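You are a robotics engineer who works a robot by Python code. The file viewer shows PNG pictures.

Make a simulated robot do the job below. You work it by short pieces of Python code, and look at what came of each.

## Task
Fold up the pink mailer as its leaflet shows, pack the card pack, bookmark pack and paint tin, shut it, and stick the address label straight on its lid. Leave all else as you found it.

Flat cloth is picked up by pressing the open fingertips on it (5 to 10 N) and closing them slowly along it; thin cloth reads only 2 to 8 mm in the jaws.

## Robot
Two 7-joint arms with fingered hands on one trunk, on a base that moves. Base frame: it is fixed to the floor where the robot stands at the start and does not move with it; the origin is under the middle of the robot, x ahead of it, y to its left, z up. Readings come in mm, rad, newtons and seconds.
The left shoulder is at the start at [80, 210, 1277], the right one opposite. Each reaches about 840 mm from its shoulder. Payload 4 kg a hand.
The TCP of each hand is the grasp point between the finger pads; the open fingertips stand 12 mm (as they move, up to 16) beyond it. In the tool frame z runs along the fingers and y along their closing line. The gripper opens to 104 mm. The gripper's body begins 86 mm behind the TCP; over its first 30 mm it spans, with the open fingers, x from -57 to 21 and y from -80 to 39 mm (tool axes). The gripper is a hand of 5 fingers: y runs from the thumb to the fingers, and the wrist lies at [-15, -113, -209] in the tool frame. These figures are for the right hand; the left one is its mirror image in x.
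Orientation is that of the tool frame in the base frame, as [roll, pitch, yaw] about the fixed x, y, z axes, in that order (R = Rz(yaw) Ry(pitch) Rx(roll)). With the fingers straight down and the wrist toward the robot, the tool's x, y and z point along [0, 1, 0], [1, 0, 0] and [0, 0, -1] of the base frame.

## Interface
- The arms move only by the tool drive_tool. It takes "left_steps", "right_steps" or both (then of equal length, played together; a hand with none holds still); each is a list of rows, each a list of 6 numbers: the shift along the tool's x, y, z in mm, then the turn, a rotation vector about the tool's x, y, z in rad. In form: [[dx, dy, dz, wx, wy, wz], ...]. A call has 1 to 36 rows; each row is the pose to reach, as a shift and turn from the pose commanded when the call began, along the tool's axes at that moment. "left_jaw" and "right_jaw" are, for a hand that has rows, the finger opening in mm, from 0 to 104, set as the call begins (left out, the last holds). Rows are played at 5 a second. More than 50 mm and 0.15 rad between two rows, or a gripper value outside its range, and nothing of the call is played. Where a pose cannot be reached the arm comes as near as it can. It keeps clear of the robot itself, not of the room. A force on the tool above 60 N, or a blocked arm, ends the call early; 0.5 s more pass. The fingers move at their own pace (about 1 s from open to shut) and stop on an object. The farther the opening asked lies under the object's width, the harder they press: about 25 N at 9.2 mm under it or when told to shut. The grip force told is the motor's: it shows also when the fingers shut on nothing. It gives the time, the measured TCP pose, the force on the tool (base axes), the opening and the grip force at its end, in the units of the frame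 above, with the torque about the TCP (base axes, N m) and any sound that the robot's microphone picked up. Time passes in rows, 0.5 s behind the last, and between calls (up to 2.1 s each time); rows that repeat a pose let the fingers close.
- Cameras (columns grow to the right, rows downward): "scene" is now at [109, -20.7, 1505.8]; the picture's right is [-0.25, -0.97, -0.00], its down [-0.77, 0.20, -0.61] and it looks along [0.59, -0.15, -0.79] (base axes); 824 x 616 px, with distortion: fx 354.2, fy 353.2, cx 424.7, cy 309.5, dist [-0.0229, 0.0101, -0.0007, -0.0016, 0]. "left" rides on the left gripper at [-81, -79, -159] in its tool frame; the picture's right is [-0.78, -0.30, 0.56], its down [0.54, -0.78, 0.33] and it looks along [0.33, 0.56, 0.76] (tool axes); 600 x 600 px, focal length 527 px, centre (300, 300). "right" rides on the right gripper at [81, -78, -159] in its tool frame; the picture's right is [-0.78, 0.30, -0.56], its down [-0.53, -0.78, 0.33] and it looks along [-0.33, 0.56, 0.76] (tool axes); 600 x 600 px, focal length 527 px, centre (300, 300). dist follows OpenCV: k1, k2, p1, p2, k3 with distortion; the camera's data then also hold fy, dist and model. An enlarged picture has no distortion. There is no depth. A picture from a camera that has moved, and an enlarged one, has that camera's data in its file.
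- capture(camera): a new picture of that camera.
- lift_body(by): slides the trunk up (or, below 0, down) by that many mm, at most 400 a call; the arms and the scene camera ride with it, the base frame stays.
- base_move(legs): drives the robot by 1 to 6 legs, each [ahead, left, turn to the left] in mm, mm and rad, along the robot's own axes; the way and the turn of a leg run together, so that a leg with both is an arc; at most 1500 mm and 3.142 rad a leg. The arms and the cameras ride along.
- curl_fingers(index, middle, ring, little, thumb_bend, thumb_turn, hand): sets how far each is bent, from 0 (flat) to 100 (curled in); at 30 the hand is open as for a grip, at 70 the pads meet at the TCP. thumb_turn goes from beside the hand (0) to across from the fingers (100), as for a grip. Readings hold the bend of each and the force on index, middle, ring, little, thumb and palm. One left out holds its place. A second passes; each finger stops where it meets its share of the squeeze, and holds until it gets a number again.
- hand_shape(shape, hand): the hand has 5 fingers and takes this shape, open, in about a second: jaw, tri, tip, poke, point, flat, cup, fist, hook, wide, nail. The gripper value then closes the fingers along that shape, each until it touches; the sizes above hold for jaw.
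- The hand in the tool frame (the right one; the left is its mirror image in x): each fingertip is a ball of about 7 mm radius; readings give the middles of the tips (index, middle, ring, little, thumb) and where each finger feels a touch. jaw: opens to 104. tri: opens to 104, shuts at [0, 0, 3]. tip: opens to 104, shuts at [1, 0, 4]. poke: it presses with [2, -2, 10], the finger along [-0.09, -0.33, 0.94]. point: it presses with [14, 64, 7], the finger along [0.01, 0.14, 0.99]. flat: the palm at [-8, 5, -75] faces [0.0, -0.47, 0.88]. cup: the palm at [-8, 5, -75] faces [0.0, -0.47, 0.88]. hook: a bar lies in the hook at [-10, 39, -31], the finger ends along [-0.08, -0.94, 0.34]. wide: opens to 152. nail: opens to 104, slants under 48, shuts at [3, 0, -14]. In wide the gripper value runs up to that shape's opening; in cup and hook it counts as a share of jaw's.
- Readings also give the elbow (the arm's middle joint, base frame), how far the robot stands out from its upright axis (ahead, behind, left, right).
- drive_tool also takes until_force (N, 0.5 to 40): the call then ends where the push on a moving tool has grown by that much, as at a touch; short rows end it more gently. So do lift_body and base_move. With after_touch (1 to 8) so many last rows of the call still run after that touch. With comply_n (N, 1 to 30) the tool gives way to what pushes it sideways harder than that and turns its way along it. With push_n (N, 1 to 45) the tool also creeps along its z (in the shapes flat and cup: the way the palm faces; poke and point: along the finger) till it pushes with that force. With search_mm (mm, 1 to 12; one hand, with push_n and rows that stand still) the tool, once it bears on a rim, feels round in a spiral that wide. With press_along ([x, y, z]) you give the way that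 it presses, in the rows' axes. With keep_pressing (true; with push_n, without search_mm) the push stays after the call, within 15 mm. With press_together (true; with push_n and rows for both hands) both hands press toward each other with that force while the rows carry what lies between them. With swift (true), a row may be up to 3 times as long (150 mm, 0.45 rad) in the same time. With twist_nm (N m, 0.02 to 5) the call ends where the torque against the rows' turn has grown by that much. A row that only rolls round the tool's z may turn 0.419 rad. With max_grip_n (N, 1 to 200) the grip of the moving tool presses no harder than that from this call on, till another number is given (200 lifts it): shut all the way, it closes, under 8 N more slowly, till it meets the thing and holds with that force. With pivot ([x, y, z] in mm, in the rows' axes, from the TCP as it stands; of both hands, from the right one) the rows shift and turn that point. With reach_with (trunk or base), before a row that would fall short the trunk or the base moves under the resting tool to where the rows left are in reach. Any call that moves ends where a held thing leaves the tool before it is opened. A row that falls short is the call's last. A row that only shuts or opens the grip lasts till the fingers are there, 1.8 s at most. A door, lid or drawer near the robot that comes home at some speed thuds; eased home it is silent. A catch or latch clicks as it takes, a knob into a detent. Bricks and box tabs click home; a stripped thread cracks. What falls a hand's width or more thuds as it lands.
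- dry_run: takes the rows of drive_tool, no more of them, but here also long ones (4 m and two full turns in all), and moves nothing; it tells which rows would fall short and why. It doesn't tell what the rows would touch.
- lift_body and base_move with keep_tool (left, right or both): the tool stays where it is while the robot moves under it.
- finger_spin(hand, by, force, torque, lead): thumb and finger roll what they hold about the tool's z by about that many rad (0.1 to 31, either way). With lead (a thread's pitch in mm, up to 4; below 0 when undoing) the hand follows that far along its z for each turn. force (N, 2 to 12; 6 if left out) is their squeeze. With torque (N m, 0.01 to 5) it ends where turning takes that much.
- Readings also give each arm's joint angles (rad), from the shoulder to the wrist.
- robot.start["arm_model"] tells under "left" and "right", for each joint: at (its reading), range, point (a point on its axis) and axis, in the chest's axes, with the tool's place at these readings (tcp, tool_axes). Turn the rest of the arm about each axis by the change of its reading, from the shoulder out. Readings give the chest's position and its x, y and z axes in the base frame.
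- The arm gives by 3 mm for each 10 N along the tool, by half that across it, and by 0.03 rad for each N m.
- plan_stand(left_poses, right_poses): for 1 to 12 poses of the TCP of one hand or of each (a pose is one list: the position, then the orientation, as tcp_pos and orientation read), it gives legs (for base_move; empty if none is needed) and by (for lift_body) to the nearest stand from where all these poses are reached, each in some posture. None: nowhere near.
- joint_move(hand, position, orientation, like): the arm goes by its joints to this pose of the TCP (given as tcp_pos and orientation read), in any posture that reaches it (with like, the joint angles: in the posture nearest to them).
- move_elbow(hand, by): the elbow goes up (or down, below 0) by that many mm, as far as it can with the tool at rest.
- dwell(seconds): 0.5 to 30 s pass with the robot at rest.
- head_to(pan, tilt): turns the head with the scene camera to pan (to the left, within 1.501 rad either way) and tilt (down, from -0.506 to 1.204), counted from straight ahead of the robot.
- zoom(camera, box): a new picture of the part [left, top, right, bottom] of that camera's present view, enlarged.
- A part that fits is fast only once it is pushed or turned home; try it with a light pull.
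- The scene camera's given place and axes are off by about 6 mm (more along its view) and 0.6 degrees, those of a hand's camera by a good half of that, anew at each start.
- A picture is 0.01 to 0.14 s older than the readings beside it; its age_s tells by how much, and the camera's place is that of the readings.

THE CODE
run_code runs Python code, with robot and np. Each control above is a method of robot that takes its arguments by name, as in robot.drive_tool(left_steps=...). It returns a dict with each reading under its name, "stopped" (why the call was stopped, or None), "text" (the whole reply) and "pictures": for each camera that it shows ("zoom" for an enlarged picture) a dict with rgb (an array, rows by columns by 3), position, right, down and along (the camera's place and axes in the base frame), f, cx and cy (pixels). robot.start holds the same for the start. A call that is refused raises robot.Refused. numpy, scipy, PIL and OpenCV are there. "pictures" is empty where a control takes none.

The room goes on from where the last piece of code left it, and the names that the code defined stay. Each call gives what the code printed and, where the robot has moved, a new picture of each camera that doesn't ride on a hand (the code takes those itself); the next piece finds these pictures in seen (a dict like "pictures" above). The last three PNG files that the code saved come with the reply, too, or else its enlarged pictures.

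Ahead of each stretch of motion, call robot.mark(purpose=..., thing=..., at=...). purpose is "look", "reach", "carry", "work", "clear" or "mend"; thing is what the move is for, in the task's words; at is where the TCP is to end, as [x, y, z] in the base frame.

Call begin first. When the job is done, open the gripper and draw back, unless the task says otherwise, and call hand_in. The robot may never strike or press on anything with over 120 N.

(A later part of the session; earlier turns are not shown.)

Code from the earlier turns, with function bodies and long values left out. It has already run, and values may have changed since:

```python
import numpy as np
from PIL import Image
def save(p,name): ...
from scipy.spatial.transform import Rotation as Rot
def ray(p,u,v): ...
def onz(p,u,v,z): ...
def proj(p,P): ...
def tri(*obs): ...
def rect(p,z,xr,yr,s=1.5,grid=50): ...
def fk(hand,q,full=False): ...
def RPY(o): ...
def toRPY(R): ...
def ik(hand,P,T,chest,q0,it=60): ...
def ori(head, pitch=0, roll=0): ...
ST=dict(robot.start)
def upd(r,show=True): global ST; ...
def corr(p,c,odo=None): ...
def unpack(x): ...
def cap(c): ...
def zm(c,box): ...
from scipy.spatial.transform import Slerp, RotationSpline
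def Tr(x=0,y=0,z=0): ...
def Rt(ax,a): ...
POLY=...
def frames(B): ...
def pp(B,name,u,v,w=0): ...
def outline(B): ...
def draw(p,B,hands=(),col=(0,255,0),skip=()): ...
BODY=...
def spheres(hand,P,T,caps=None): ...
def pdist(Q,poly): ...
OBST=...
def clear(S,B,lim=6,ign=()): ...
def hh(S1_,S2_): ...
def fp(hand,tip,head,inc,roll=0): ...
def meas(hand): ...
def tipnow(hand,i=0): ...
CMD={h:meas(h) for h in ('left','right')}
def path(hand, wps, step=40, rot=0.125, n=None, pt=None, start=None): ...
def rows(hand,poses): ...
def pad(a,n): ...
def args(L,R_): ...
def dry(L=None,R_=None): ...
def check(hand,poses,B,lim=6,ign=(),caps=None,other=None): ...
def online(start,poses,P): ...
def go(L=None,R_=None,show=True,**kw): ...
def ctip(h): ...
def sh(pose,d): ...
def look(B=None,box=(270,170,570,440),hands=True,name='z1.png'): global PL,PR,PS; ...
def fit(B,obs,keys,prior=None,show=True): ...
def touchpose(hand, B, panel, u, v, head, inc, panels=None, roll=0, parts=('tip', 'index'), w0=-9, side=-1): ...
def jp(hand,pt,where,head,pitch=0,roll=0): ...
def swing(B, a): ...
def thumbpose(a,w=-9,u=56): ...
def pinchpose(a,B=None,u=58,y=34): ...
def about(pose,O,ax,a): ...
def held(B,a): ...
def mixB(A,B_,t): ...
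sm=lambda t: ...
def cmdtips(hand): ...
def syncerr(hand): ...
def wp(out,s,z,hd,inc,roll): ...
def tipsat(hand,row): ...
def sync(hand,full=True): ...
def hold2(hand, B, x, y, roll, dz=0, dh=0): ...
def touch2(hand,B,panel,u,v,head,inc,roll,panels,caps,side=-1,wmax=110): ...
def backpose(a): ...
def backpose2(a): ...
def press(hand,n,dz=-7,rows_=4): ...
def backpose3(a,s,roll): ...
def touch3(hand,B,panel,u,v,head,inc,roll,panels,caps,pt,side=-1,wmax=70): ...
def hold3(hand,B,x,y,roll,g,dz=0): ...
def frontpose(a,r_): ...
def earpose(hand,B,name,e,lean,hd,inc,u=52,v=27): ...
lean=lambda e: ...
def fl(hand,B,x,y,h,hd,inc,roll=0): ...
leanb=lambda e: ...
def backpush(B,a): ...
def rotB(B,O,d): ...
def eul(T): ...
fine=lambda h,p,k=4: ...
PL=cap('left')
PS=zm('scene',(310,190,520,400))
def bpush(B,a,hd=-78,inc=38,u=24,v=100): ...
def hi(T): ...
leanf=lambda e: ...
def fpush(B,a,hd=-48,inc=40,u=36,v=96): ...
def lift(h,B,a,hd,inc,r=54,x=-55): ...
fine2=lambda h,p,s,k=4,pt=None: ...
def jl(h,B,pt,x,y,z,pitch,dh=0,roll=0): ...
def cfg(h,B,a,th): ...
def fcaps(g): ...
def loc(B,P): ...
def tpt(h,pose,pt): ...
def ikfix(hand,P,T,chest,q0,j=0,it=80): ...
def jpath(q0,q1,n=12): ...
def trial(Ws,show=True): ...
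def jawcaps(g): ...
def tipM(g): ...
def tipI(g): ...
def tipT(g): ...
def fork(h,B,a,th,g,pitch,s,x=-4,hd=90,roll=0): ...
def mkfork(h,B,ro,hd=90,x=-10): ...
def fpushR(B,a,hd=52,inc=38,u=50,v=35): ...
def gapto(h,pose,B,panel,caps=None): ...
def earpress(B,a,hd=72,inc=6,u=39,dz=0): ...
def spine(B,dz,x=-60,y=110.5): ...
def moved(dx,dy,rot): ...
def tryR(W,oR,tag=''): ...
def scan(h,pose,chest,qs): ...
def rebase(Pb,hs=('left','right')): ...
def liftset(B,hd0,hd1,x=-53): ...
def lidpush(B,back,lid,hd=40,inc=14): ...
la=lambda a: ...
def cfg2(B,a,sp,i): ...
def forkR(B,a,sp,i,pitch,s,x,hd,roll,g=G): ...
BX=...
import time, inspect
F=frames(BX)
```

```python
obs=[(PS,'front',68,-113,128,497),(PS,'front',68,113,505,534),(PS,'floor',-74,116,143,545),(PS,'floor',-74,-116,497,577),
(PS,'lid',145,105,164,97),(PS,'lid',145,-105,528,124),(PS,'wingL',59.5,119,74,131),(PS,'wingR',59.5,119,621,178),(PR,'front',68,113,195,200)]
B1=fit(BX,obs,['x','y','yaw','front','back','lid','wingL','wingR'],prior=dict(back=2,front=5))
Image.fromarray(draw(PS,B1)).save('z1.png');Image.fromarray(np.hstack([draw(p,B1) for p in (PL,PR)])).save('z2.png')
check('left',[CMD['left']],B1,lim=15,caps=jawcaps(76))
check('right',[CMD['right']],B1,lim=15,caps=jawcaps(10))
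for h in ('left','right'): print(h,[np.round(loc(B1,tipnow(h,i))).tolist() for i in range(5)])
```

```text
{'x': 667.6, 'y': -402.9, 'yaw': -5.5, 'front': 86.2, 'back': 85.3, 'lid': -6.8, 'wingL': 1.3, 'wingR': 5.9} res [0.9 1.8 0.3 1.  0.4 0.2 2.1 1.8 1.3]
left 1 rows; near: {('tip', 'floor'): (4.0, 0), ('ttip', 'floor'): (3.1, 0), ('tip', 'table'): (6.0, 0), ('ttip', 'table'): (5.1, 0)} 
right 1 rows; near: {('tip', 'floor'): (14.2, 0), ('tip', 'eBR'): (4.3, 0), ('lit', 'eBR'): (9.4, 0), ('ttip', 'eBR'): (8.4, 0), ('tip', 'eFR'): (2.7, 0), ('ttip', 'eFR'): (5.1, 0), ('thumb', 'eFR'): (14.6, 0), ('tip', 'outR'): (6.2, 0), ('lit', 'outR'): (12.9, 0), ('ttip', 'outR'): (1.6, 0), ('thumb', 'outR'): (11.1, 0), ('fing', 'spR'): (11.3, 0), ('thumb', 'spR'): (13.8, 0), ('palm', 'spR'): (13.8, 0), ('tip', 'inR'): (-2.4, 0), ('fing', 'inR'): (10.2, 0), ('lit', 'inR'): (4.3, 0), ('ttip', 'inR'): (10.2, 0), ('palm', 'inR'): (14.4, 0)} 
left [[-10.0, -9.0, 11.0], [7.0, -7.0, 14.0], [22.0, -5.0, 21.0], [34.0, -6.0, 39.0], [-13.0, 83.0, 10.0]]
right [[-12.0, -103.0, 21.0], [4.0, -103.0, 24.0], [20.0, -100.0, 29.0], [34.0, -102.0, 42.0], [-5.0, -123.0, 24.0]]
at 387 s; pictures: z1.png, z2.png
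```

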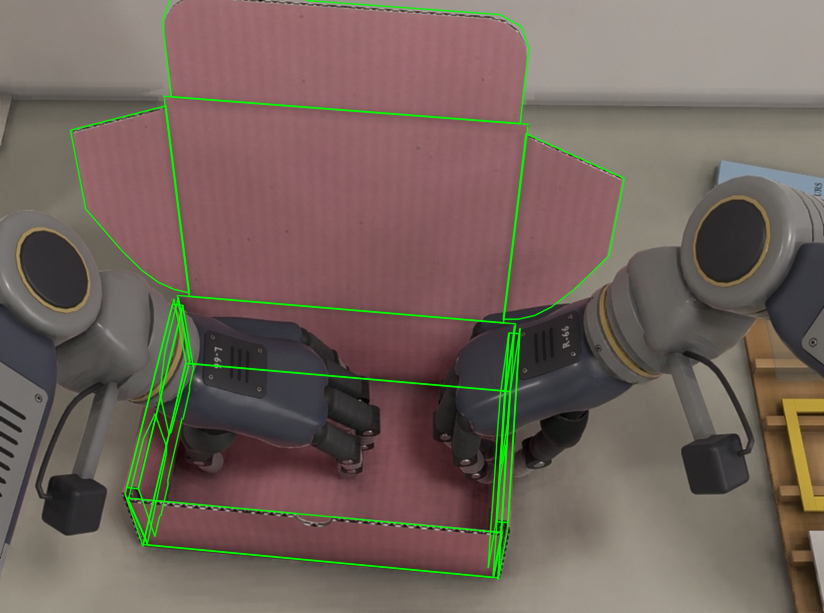

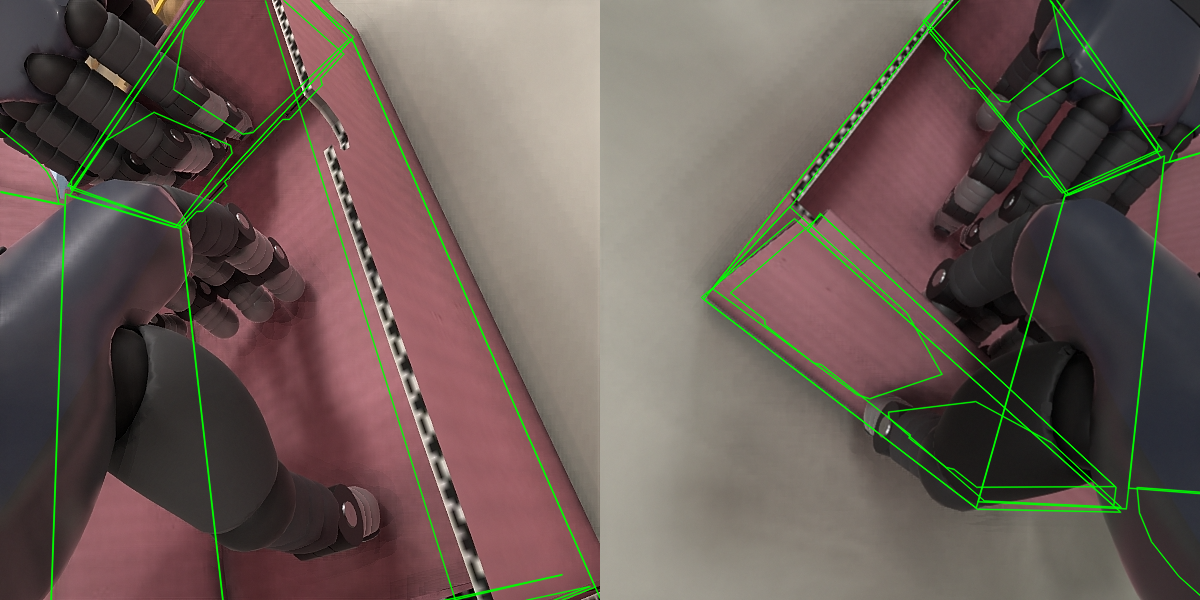

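```python
BX=B1
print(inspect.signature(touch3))
caps=jawcaps(60)
def wingpose(h,B,a,u,v,head,pitch,roll,g,**kw):
    k='wingL' if h=='left' else 'wingR'
    Bb=dict(B,**{k:a})
    return touch3(h,Bb,k,u,v,head,pitch+28,roll,panels=[k],caps=jawcaps(g),pt=np.array(tipI(g))*([-1,1,1] if h=='left' else 1),side=-1),Bb
for head,pitch in ((65,-40),(50,-30),(80,-40)):
  print(head,pitch)
  for a in (6,30,55,80,105):
    (ps,who),Bb=wingpose('right',BX,a,48,68,head,pitch,0,70)
    print(a,np.round(ps[0]),who,clear(spheres('right',*ps,jawcaps(70)),Bb,12))
```

```text
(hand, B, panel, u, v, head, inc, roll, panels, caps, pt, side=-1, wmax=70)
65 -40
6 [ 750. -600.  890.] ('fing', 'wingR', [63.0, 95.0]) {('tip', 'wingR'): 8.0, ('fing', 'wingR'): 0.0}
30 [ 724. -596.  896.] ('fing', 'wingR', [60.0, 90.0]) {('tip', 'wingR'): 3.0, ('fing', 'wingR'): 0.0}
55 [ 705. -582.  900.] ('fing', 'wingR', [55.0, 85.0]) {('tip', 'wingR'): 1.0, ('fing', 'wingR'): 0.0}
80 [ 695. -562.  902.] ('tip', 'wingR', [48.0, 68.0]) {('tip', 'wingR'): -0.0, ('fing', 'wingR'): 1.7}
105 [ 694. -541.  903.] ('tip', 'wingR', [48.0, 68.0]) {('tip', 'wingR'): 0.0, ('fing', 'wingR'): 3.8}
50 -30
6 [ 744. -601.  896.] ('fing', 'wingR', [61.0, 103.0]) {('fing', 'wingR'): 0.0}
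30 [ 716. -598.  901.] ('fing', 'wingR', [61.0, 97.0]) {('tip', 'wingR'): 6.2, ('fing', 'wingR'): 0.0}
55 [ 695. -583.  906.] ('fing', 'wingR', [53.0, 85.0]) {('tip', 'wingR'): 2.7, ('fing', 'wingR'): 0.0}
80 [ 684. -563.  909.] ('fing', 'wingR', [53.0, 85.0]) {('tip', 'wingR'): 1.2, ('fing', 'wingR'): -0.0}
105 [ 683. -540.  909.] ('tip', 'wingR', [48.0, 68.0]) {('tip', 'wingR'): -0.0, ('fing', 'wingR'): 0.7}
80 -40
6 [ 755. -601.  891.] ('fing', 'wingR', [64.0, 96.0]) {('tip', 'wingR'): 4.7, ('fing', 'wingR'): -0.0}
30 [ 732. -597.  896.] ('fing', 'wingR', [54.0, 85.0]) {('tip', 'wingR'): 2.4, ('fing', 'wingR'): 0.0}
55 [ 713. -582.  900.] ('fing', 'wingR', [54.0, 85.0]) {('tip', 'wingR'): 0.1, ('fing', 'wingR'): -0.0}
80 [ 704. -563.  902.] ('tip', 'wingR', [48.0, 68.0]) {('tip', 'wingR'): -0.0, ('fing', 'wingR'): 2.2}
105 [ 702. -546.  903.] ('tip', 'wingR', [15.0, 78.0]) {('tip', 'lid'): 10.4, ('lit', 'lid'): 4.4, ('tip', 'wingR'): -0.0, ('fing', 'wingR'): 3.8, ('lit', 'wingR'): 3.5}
at 387 s; pictures: none, as the robot has not moved
```

```python
def wpinch(h,B,a,u,v,beta,lag,back=0):
    k='wingL' if h=='left' else 'wingR'
    M,_,sg=frames(dict(B,**{k:a}))[k]; P=(M@[u,v*sg,0,1])[:3]
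    M2=frames(dict(B,**{k:a-lag}))[k][0]; U,V,W=M2[:3,0],M2[:3,1]*sg,M2[:3,2]
    b=np.radians(beta); z=-(np.cos(b)*U+np.sin(b)*V); y=-W; T=np.array([np.cross(y,z),y,z]).T
    return P-T@np.array([0,0,3.5+back]),T
def wingplan(h,B,a0,beta=30,u=42,v=102,aend=106,lag0=-15,lag1=25):
    A=np.linspace(a0,aend,13); L=np.linspace(lag0,lag1,13)
    return [wpinch(h,B,a,u,v,beta,l) for a,l in zip(A,L)],A
Z=(0,0,0)
for beta in (20,35):
    fold,A=wingplan('right',BX,6,beta)
    up=sh(CMD['right'],(-4,-2,62))
    pre=wpinch('right',BX,6,42,102,beta,-15,back=45)
    mid=(np.array([680,-590,915.]),Slerp([0,1],Rot.from_matrix([up[1],pre[1]]))(0.45).as_matrix())
    appr=path('right',[up,mid,pre,fold[0]],step=35,pt=Z)
    check('right',appr,BX,lim=12,caps=jawcaps(46),other=CMD['left']+(jawcaps(76),))
    check('right',fold,[dict(BX,wingR=a) for a in A],lim=12,caps=jawcaps(3),other=CMD['left']+(jawcaps(76),))
    dry(None,appr+fold[1:])
    print(np.round(fold[-1][0]),np.round(fold[-1][1],2))
```

```text
right 22 rows; near: {('lit', 'wingR'): (6.0, 7), ('fing', 'wingR'): (7.9, 8)} ('other hand', (49, 'fing', 'fing', 0))
right 13 rows; near: {('tip', 'wingR'): (-3.6, 0), ('fing', 'wingR'): (9.4, 0), ('lit', 'wingR'): (4.8, 0), ('ttip', 'wingR'): (0.4, 12), ('thumb', 'wingR'): (4.5, 12)} ('other hand', (86, 'wrist', 'wrist', 12))
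every row is in reach
right fingertips at the last pose, as now bent (base frame): [[723.0, -513.0, 963.0], [713.0, -513.0, 950.0], [701.0, -514.0, 937.0], [684.0, -512.0, 930.0], [717.0, -494.0, 961.0]]
[ 716. -501.  961.] [[ 0.5  0.1  0.8]
 [ 0.  -1.   0.1]
 [ 0.8 -0.  -0.5]]
right 22 rows; near: {('lit', 'wingR'): (6.9, 7), ('fing', 'wingR'): (6.2, 13), ('tip', 'wingR'): (7.2, 15)} ('other hand', (49, 'fing', 'fing', 0))
right 13 rows; near: {('tip', 'wingR'): (-4.1, 0), ('fing', 'wingR'): (9.2, 0), ('ttip', 'wingR'): (0.4, 12), ('thumb', 'wingR'): (4.9, 12)} ('other hand', (90, 'wrist', 'wrist', 12))
every row is in reach
right fingertips at the last pose, as now bent (base frame): [[724.0, -513.0, 962.0], [711.0, -513.0, 952.0], [697.0, -514.0, 943.0], [678.0, -512.0, 940.0], [717.0, -494.0, 961.0]]
[ 716. -501.  961.] [[ 0.7  0.1  0.7]
 [ 0.  -1.   0.1]
 [ 0.7 -0.  -0.7]]
at 387 s; pictures: scene
```

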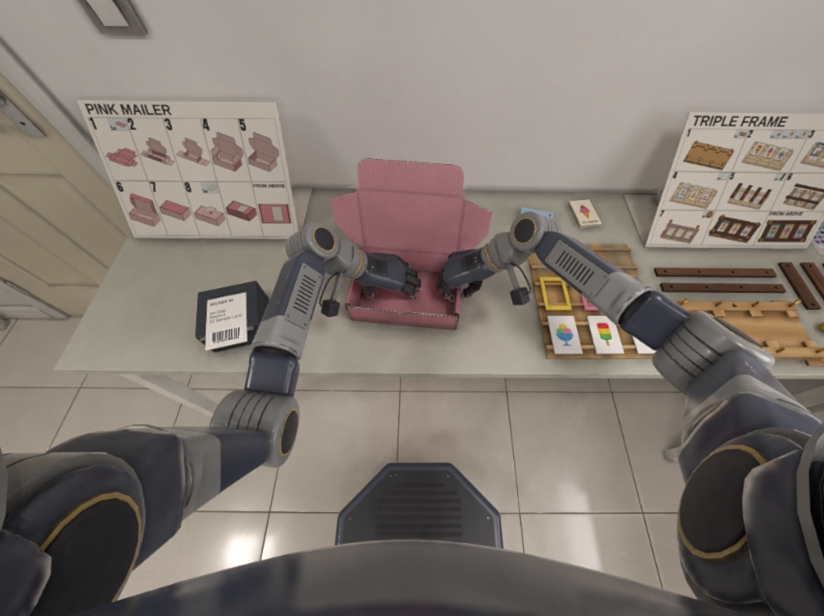

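```python
def qtrack(h,poses,every=3,q=None,chest=None):
    q=np.array(ST[h+'_joint angles'] if q is None else q,float); chest=np.array(ST['chest position'] if chest is None else chest,float)
    for i,(P,T) in enumerate(poses):
        q,e,er,m=ik(h,P,T,chest,q,it=20)
        if i%every==0 or i==len(poses)-1: print(i,np.round(q,2),'e %.0f %.2f m %.2f'%(e,er,m),'elbow',np.round(fk(h,q,True)[2][3]+chest),'wrist',np.round(fk(h,q,True)[2][5]+chest))
    return q
qtrack('right',appr+fold[1:])
```

```text
0 [ 0.6  0.9 -1.4  1.2  1.5 -1.1 -1.2] e 0 0.00 m 0.92 elbow [ 390. -796. 1080.] wrist [ 640. -630. 1059.]
3 [ 0.7  0.9 -1.3  1.3  1.5 -1.1 -1. ] e 0 0.00 m 0.86 elbow [ 369. -805. 1068.] wrist [ 634. -663. 1086.]
6 [ 0.8  0.8 -1.2  1.2  1.5 -1.1 -0.8] e 0 0.00 m 0.86 elbow [ 342. -809. 1051.] wrist [ 627. -718. 1082.]
9 [ 0.9  0.8 -1.1  1.3  1.4 -1.1 -0.6] e 0 0.00 m 0.90 elbow [ 323. -805. 1037.] wrist [ 616. -751. 1077.]
12 [ 0.9  0.7 -1.   1.3  1.3 -1.  -0.2] e 0 0.00 m 0.96 elbow [ 309. -796. 1024.] wrist [ 600. -752. 1085.]
15 [ 0.9  0.7 -1.   1.4  1.1 -1.   0.2] e 0 0.00 m 0.97 elbow [ 302. -786. 1014.] wrist [ 586. -742. 1101.]
18 [ 0.8  0.6 -0.9  1.5  0.9 -1.   0.7] e 0 0.00 m 1.01 elbow [ 303. -773. 1008.] wrist [ 579. -721. 1117.]
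21 [ 0.7  0.6 -0.9  1.5  0.6 -0.9  1.1] e 0 0.00 m 1.09 elbow [ 315. -750. 1002.] wrist [ 590. -673. 1093.]
24 [ 0.6  0.4 -0.9  1.6  0.1 -1.   1.5] e 0 0.00 m 0.93 elbow [ 295. -717.  983.] wrist [ 552. -615. 1102.]
27 [ 0.3  0.4 -0.8  1.7 -0.3 -1.2  1.8] e 0 0.00 m 0.77 elbow [ 299. -686.  977.] wrist [ 531. -545. 1108.]
30 [-0.1  0.4 -0.6  1.6 -0.6 -1.5  2.1] e 0 0.00 m 0.53 elbow [ 321. -644.  982.] wrist [ 532. -472. 1109.]
33 [-0.5  0.6 -0.1  1.3 -0.8 -1.6  2.3] e 0 0.00 m 0.38 elbow [ 333. -573.  996.] wrist [ 555. -402. 1106.]
at 387 s; pictures: none, as the robot has not moved
```

```python
beta=28
fold,A=wingplan('right',BX,6,beta)
up=sh(CMD['right'],(-6,-2,62))
pre=wpinch('right',BX,6,42,102,beta,-15,back=45)
mid=(np.array([672,-596,915.]),Slerp([0,1],Rot.from_matrix([up[1],pre[1]]))(0.45).as_matrix())
appr=[CMD['right']]*2+path('right',[up,mid,pre,fold[0]],step=35,rot=0.135,pt=Z)
check('right',appr,BX,lim=12,caps=jawcaps(46))
robot.mark(purpose='work',thing='pink mailer',at=list(map(float,CMD['left'][0]+[0,0,-6])))
r=press('left',20,dz=-9)
if not r['stopped']:
    robot.mark(purpose='reach',thing='right lid wing of the pink mailer',at=list(map(float,fold[0][0])))
    r=go(None,appr,right_jaw=46)
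look(BX,(320,140,560,340))
```

```text
right 23 rows; near: {} 
t 388.1 stopped: None
left [662.8, -367.5, 794.7] [3.123, -0.23, 0.017] F [-5.5, -0.4, 21.6] gap 75.1 ff [7.0, 0.0, 0.1, 0.0, 14.6, 0.0]
right [650.8, -515.7, 808.3] [-3.14, 0.104, 3.134] F [1.1, 1.1, 0.0] gap 9.6 ff [6.4, 6.2, 0.0, 0.3, 11.4, 0.0]
  > left_mean force: [-5.43, -0.23, 23.62]
  > left_still pressing with: 20
  > left_touch: [[-9.2, 49.2, 10.9], -, -, -, [-4.1, -52.1, 9.6]]
  > right_mean force: [1.47, 1.77, -0.08]
  > right_touch: [[6.7, 7.7, 4.2], [-10.2, 6.7, 2.3], -, -, [0.6, -2.4, 1.9]]
  > left joints allow a turn about the tool's z of: [1.745, -4.189]
  left tip [ 658.4 -412.1  790.4] err 6.9 q [0.0, 0.49, -0.13, 1.07, 0.72, -1.3, -1.63]
t 394.4 stopped: None
left [661.4, -366.3, 795.3] [3.127, -0.231, 0.017] F [-4.0, 0.5, 19.5] gap 73.9 ff [7.2, 0.0, 0.0, 0.1, 12.2, 0.0]
right [746.3, -558.7, 952.5] [-2.797, -0.98, 0.809] F [0.3, -0.6, -0.6] gap 45.0 ff [0.0, 0.0, 0.0, 0.0, 0.1, 0.0]
  > left_still pressing with: 20
  > left_touch: [[-8.7, 49.4, 10.0], -, -, -, [-3.8, -51.8, 9.6]]
  > right joints allow a turn about the tool's z of: [2.269, -0.349]
  right tip [ 776.1 -566.5  949.2] err 2.4 q [0.91, 0.7, -1.29, 1.46, 0.78, -0.66, 1.25]
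at 394 s; pictures: scene, z1.png, z2.png
```

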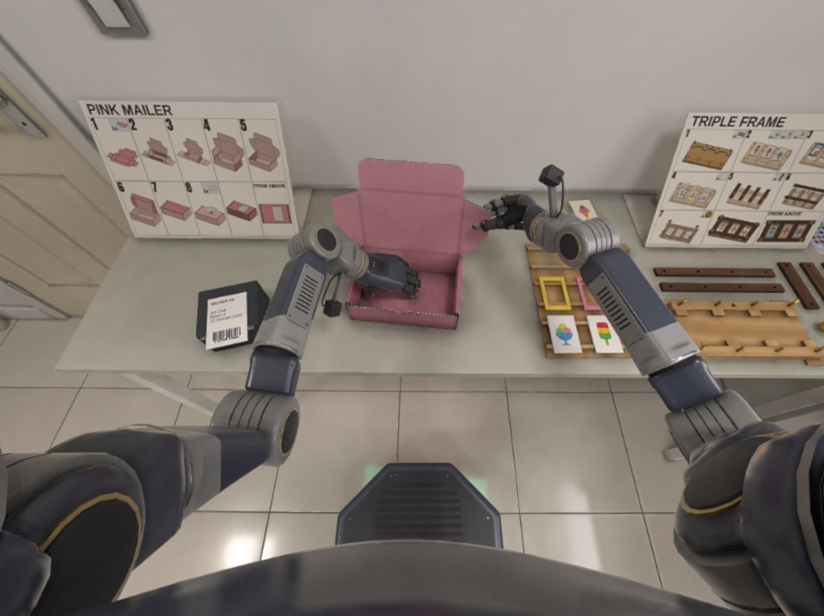

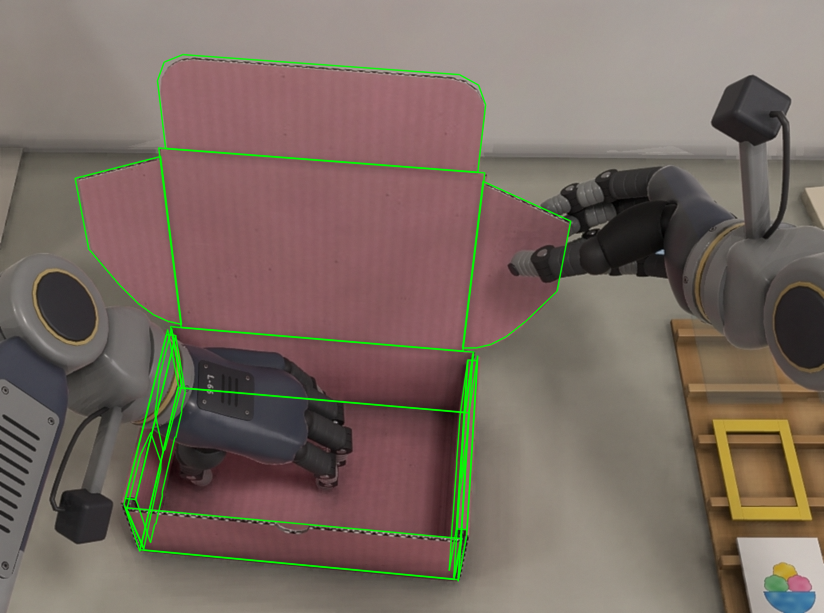

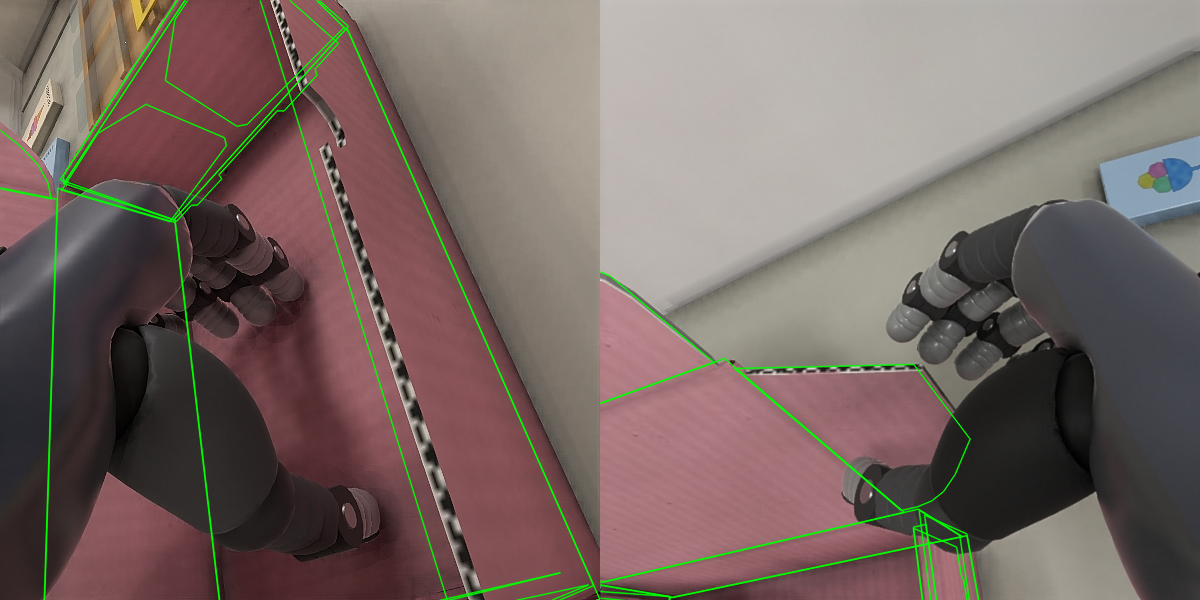

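```python
fold,A=wingplan('right',BX,6,beta,aend=103)
robot.mark(purpose='work',thing='right lid wing of the pink mailer',at=list(map(float,fold[-1][0])))
r=go(None,[CMD['right']]*3,right_jaw=0,max_grip_n=14)
if not r['stopped']:
    r=go(None,fold[1:]+[fold[-1]])
look(dict(BX,wingR=103),(320,140,560,340))
```

```text
t 396.9 stopped: None
left [663.5, -368.6, 795.6] [3.123, -0.231, 0.018] F [-3.7, -0.3, 19.3] gap 76.1 ff [5.9, 0.1, 0.0, 0.0, 13.3, 0.0]
right [746.1, -559.0, 952.1] [-2.802, -0.978, 0.815] F [-0.3, 0.0, 0.0] gap 0.0 ff [8.2, 2.7, 1.7, 0.0, 12.9, 0.1]
  > left_mean force: [-4.16, 0.02, 19.67]
  > left_still pressing with: 20
  > left_touch: [[-9.9, 49.3, 11.6], -, -, -, [-3.5, -53.4, 10.6]]
  > right_mean force: [-0.06, 0.13, 0.05]
  > right_touch: [[6.9, -0.6, 2.6], [-11.2, 1.2, 2.2], [-28.3, 2.7, -1.1], -, [1.6, -4.2, 3.9]]
  > right joints allow a turn about the tool's z of: [2.269, -0.349]
  right tip [ 753.1 -553.7  956.4] err 2.5 q [0.91, 0.7, -1.29, 1.46, 0.78, -0.66, 1.25]
t 400.1 stopped: None
left [664.5, -366.1, 795.2] [3.117, -0.234, 0.023] F [-0.4, 0.9, 17.8] gap 74.6 ff [7.7, 0.0, 0.1, 0.0, 11.3, 0.0]
right [715.0, -505.7, 961.8] [-3.073, -0.891, 0.04] F [0.8, -5.0, -3.6] gap 0.0 ff [16.2, 0.9, 0.1, 0.0, 11.6, 0.1]
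  > left_still pressing with: 20
  > left_touch: [[-8.1, 48.1, 10.8], -, -, -, [-4.6, -53.9, 10.2]]
  > right_touch: [[7.8, 1.5, 5.6], [-10.3, -0.8, 3.5], -, -, [1.0, -3.6, 1.7]]
  > right joints allow a turn about the tool's z of: [3.665, -6.283]
  right tip [ 723.7 -509.9  964.3] err 2.1 q [0.02, 0.64, -0.98, 1.4, -0.5, -1.72, 2.59]
at 400 s; pictures: scene, z1.png, z2.png
```

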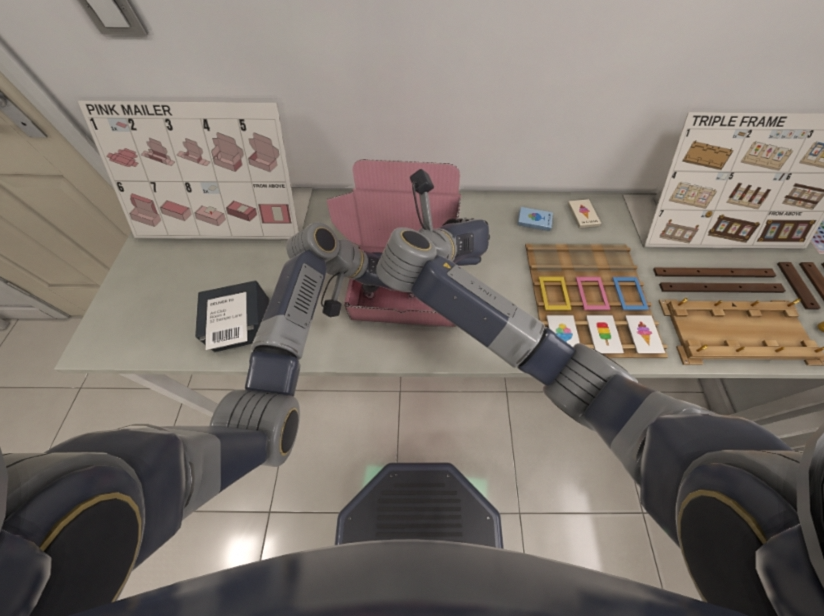

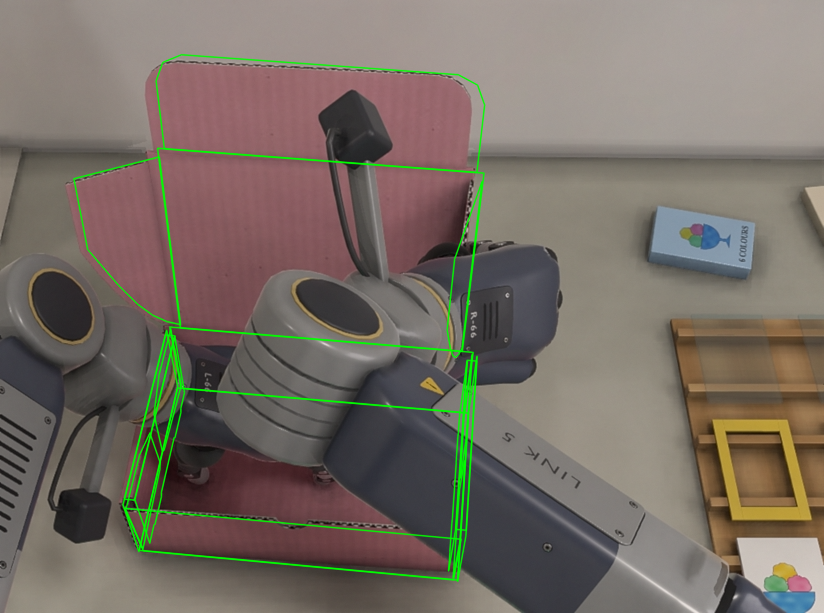

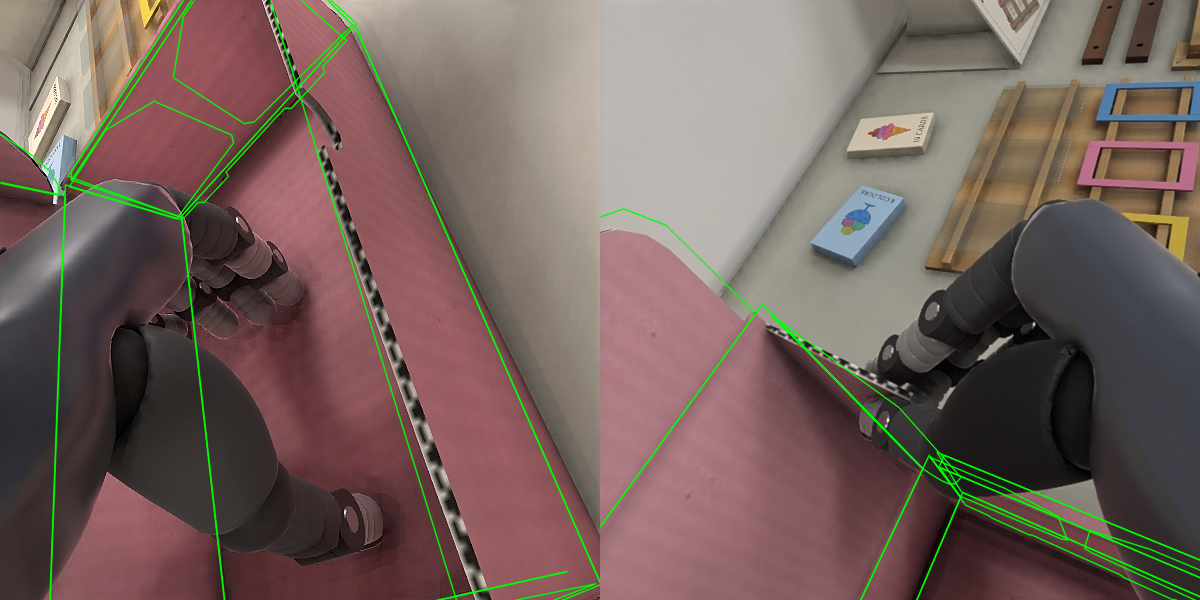

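```python
def fpinch(B,a,u,y,lag,back=0,dh=0):
    M=frames(dict(B,flap=a))['flap'][0]; P=(M@[u,y,0,1])[:3]
    M2=frames(dict(B,flap=a-lag))['flap'][0]; U,W=M2[:3,0],M2[:3,2]
    z=-U; yv=-W; T=np.array([np.cross(yv,z),yv,z]).T
    T=Rot.from_rotvec(yv*np.radians(dh)).as_matrix()@T
    return P-T@np.array([0,0,3.5+back]),T
Bw=dict(BX,wingR=55)
A=np.array([0,10,20,30,40,50,60,70,80,90,100,110,120.]); LG=np.linspace(-25,30,13)
ff=[fpinch(Bw,a,44,-45,l) for a,l in zip(A,LG)]
c=CMD['right']
w1=(c[0]-c[1][:,2]*42+np.array([0,-14,0]),c[1])
pre=fpinch(Bw,0,44,-45,-25,back=42)
mid=(np.array([705,-490,1065.]),Slerp([0,1],Rot.from_matrix([w1[1],pre[1]]))(0.55).as_matrix())
appr=[c]+path('right',[w1,mid,pre,ff[0]],step=35,rot=0.135,pt=Z)
check('right',appr[3:],Bw,lim=14,caps=jawcaps(46),other=CMD['left']+(jawcaps(76),))
check('right',ff,[dict(Bw,flap=a) for a in A],lim=14,caps=jawcaps(3),other=CMD['left']+(jawcaps(76),))
dry(None,appr+ff[1:]); qtrack('right',appr+ff[1:]); print(len(appr),np.round(pre[0]))
```

```text
right 12 rows; near: {} ('other hand', (144, 'cam', 'wrist', 11))
right 13 rows; near: {('tip', 'flap'): (-2.2, 0), ('fing', 'flap'): (5.9, 0), ('lit', 'flap'): (-4.9, 0), ('ttip', 'flap'): (-0.0, 12), ('thumb', 'flap'): (2.7, 12)} ('other hand', (19, 'cam', 'cam', 12))
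every row is in reach
right fingertips at the last pose, as now bent (base frame): [[733.0, -448.0, 983.0], [728.0, -464.0, 984.0], [724.0, -481.0, 985.0], [710.0, -495.0, 984.0], [727.0, -452.0, 970.0]]
0 [-0.1  0.6 -0.7  1.4 -0.6 -1.6  2.5] e 0 0.00 m 0.36 elbow [ 352. -638.  998.] wrist [ 533. -415. 1086.]
3 [-0.3  0.4 -0.3  1.7 -0.8 -1.6  2. ] e 0 0.00 m 0.41 elbow [ 308. -613.  979.] wrist [ 497. -445. 1142.]
6 [-0.5  0.5 -0.1  1.7 -0.7 -1.5  1.4] e 0 0.00 m 0.47 elbow [ 323. -584.  990.] wrist [ 507. -456. 1190.]
9 [-0.5  0.7  0.1  1.6 -0.6 -1.5  0.9] e 0 0.00 m 0.53 elbow [ 348. -555. 1010.] wrist [ 536. -460. 1224.]
12 [-0.5  0.8  0.1  1.4 -0.5 -1.4  0.5] e 0 0.00 m 0.60 elbow [ 386. -530. 1048.] wrist [ 595. -456. 1251.]
15 [-0.6  0.8  0.2  1.4 -0.5 -1.2  0.4] e 0 0.00 m 0.79 elbow [ 363. -536. 1027.] wrist [ 595. -456. 1201.]
18 [-0.6  0.5  0.2  1.6 -0.8 -0.9  0.6] e 0 0.00 m 1.01 elbow [ 302. -564.  986.] wrist [ 534. -450. 1140.]
21 [-0.7  0.3  0.1  1.5 -1.3 -0.7  1.1] e 0 0.00 m 1.03 elbow [ 254. -598.  966.] wrist [ 496. -447. 1060.]
24 [-0.6  0.2 -0.1  1.3 -2.  -0.8  1.9] e 0 0.00 m 0.88 elbow [ 242. -620.  962.] wrist [ 487. -446.  970.]
26 [-0.3  0.3 -0.4  1.1 -2.2 -1.   2.2] e 0 0.00 m 0.64 elbow [ 266. -629.  966.] wrist [ 498. -447.  910.]
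15 [ 769. -458. 1080.]
at 400 s; pictures: scene
```

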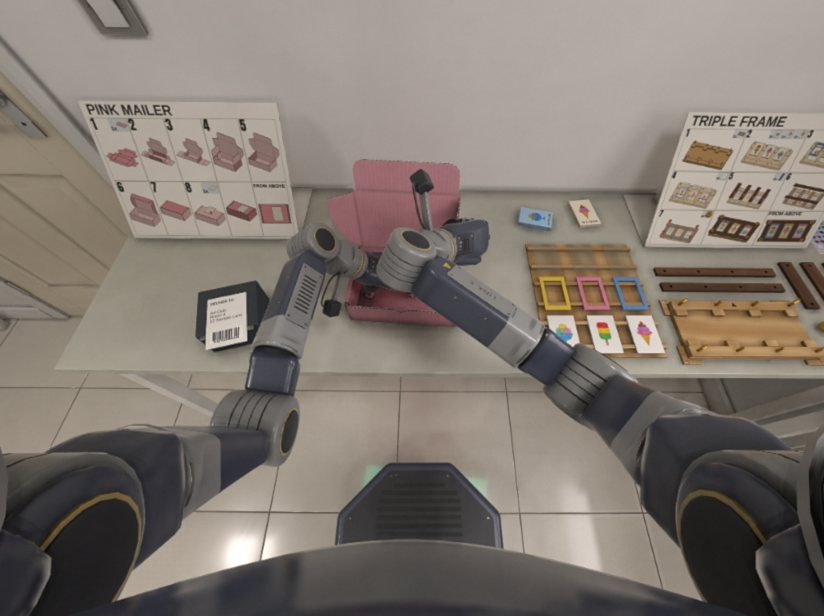

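```python
YF=-60
ff=[fpinch(Bw,a,44,YF,l) for a,l in zip(A,LG)]
pre=fpinch(Bw,0,44,YF,-25,back=42)
mid=(np.array([705,-497,1065.]),Slerp([0,1],Rot.from_matrix([w1[1],pre[1]]))(0.55).as_matrix())
appr=[c,c]+path('right',[w1,mid,pre,ff[0]],step=35,rot=0.135,pt=Z)
robot.mark(purpose='reach',thing='front flap of the pink mailer lid',at=list(map(float,ff[0][0])))
r=go(None,appr,right_jaw=50)
look(Bw,(320,120,560,340))
```

```text
t 405.3 stopped: None
left [662.1, -366.0, 794.4] [3.123, -0.234, 0.018] F [-0.7, 0.7, 17.5] gap 76.1 ff [6.2, 0.0, 0.0, 0.0, 12.5, 0.0]
right [779.3, -473.8, 1038.3] [2.908, 0.0, 1.472] F [-0.3, 0.3, -0.6] gap 51.0 ff [0.0, 0.0, 0.0, 0.1, 0.0, 0.0]
  > left_still pressing with: 20
  > left_touch: [[-7.8, 48.0, 11.5], -, -, -, [-3.5, -53.7, 10.3]]
  > right joints allow a turn about the tool's z of: [1.571, -2.094]
  right tip [ 812.  -470.6 1041.1] err 2.1 q [0.19, 1.09, -1.06, 1.34, 0.22, -1.38, 0.96]
at 405 s; pictures: scene, z1.png, z2.png
```

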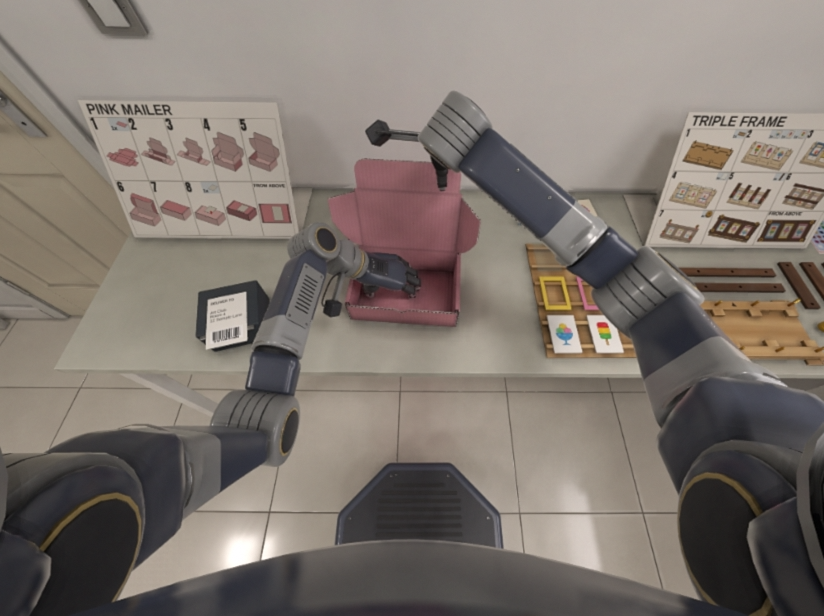

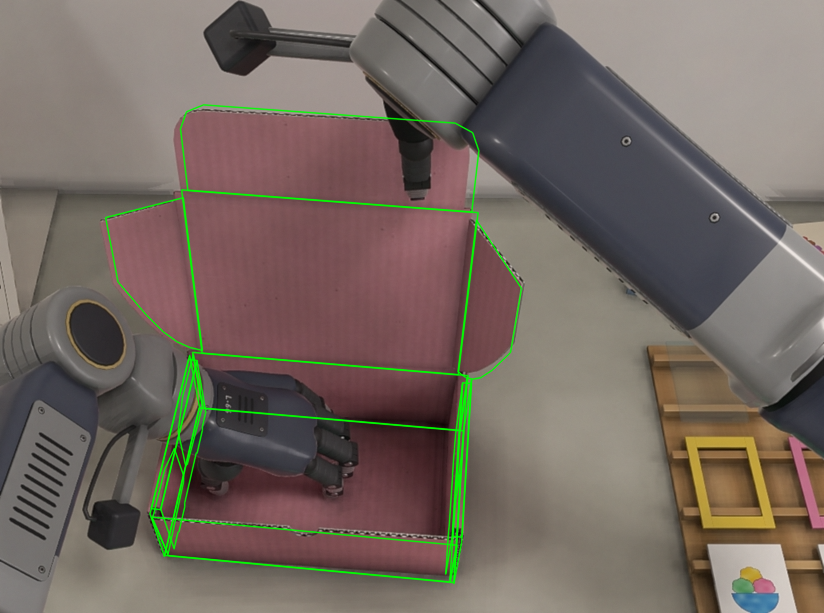

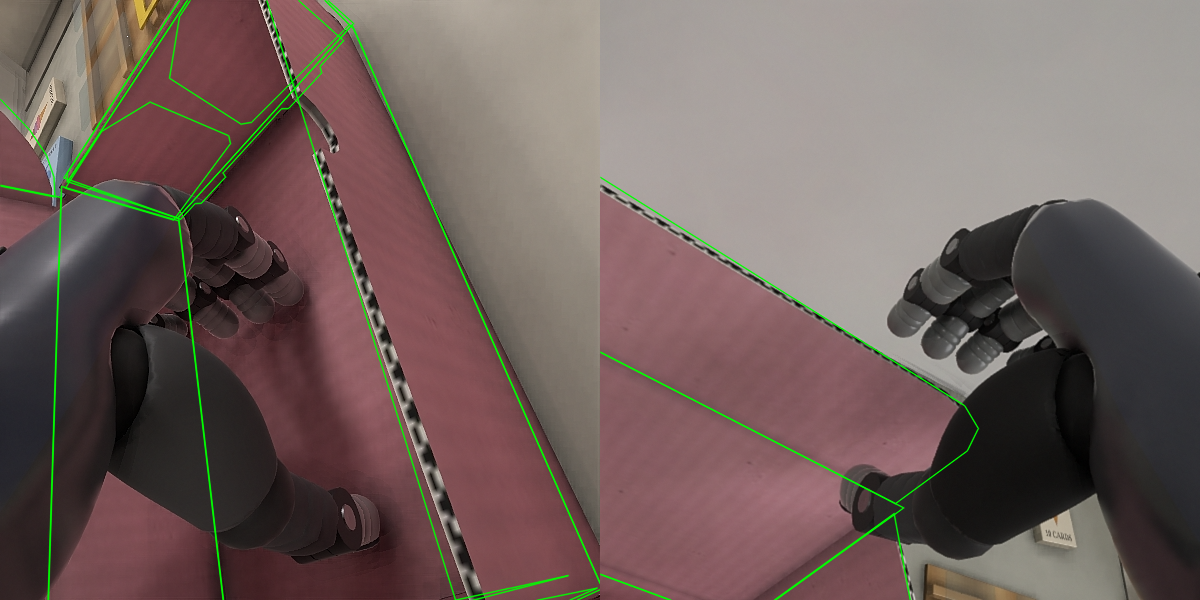

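```python
BX=dict(Bw,x=Bw['x']+1.5,y=Bw['y']+2,yaw=-5.0)
ff=[fpinch(BX,a,44,YF-2,l) for a,l in zip(A,LG)]
robot.mark(purpose='work',thing='front flap of the pink mailer lid',at=list(map(float,ff[-1][0])))
r=go(None,[ff[0]]*3,right_jaw=0,max_grip_n=18)
if not r['stopped']:
    r=go(None,ff[1:6])
look(dict(BX,flap=50),(320,120,560,340))
```

```text
t 407.1 stopped: None
left [662.1, -366.0, 794.4] [3.123, -0.234, 0.018] F [-1.9, 0.0, 19.5] gap 76.0 ff [5.6, 0.0, 0.1, 0.0, 13.1, 0.0]
right [780.3, -473.1, 1039.4] [2.906, 0.0, 1.481] F [0.7, -0.1, 2.4] gap 0.3 ff [1.5, 0.1, 0.8, 0.1, 2.6, 0.1]
  > left_mean force: [-1.78, 0.19, 19.15]
  > left_still pressing with: 20
  > left_touch: [[-7.9, 47.5, 11.4], -, -, -, [-2.9, -54.6, 9.7]]
  > right_mean force: [0.14, -0.01, 0.16]
  > right_touch: [[7.4, 4.4, -12.7], -, [-27.9, -0.1, -1.4], -, [0.6, -7.5, 5.7]]
  > right joints allow a turn about the tool's z of: [1.571, -2.094]
  right tip [ 786.6 -467.3 1035.9] err 0.8 q [0.19, 1.09, -1.06, 1.33, 0.23, -1.37, 0.96]
t 408.6 stopped: None
left [661.6, -365.8, 794.2] [3.123, -0.235, 0.018] F [-0.6, -0.4, 20.2] gap 75.9 ff [6.3, 0.1, 0.0, 0.0, 13.8, 0.0]
right [739.5, -471.1, 1035.8] [2.426, -0.003, 1.485] F [0.1, -0.9, 9.5] gap 0.1 ff [12.7, 3.1, 4.1, 0.0, 16.2, 0.0]
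  > left_still pressing with: 20
  > left_touch: [[-8.5, 48.4, 10.9], -, -, -, [-1.9, -54.3, 9.9]]
  > right_touch: [[7.9, -0.2, 3.5], [-9.7, -1.0, 1.2], [-28.3, -0.4, -0.6], -, [0.4, -4.9, 4.2]]
  > right joints allow a turn about the tool's z of: [2.443, -1.396]
  right tip [ 744.6 -463.9 1034. ] err 6.5 q [0.37, 0.82, -1.38, 1.62, -0.46, -1.25, 1.31]
at 409 s; pictures: scene, z1.png, z2.png
```

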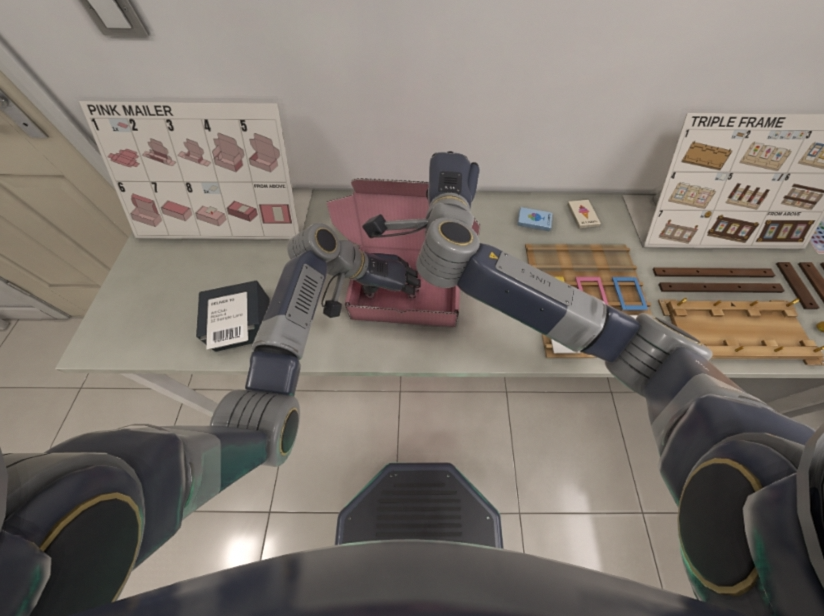

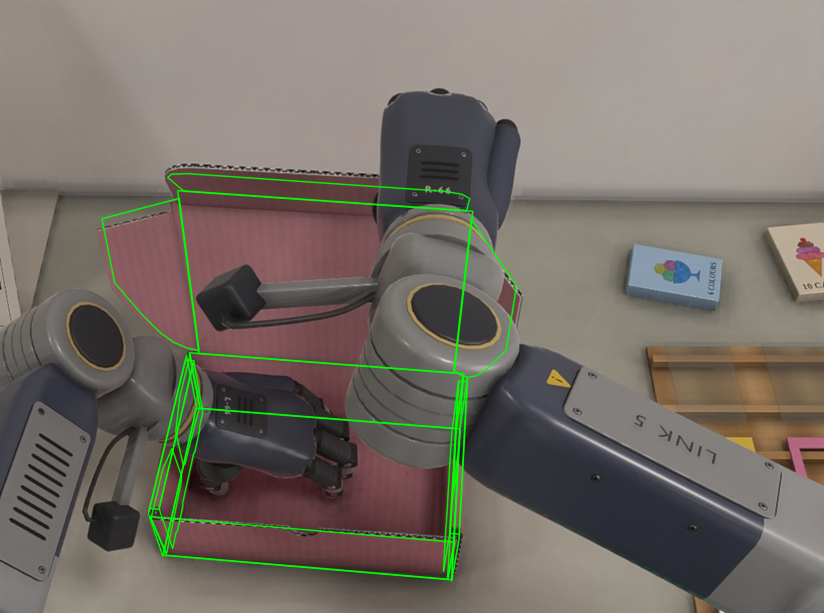

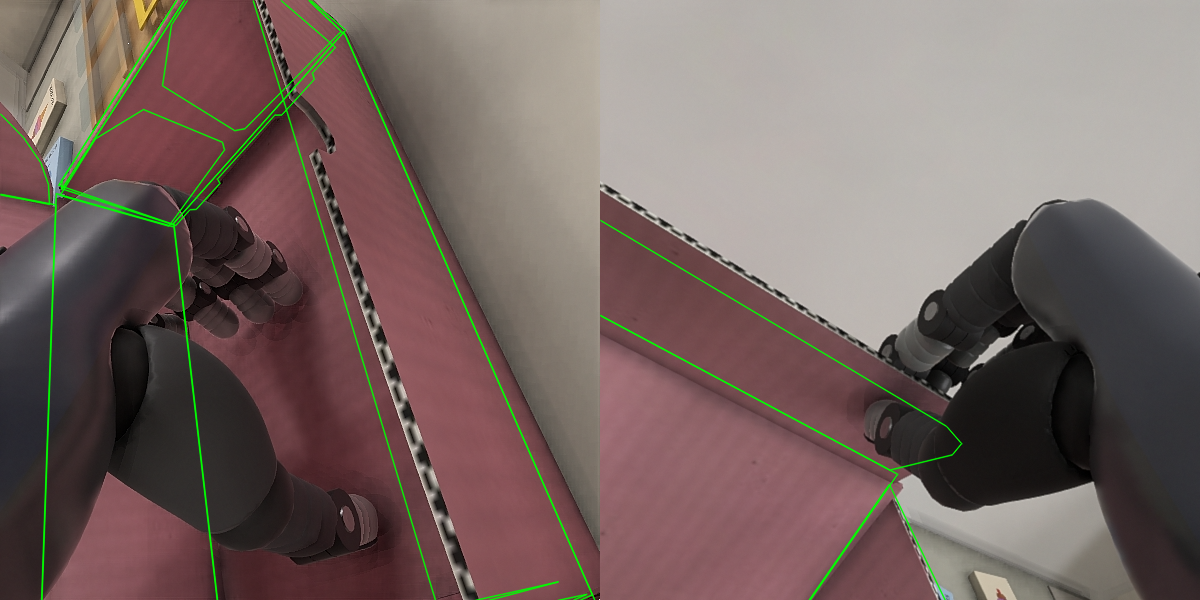

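```python
r=go(None,ff[6:]+[ff[-1]],max_grip_n=14)
look(dict(BX,flap=120),(320,120,560,340))
```

```text
t 410.3 stopped: None
left [661.9, -366.0, 794.3] [3.122, -0.236, 0.017] F [-2.6, 0.9, 19.8] gap 76.2 ff [7.3, 0.0, 0.0, 0.0, 12.6, 0.0]
right [725.5, -468.9, 984.5] [1.755, -0.006, 1.481] F [0.3, -4.3, 10.8] gap 0.1 ff [18.5, 4.5, 2.6, 0.0, 15.8, 0.0]
  > left_still pressing with: 20
  > left_touch: [[-7.5, 48.3, 11.5], -, -, -, [-2.4, -53.6, 10.2]]
  > right_touch: [[8.5, -0.2, 6.4], [-12.7, 0.7, 8.2], [-28.2, -1.9, 2.4], -, [0.6, -7.4, -3.8]]
  > right joints allow a turn about the tool's z of: [1.396, -5.411]
  right tip [ 730.7 -460.3  987. ] err 5.1 q [0.3, 0.65, -1.69, 1.12, -1.44, -1.43, 2.14]
at 410 s; pictures: scene, z1.png, z2.png
```

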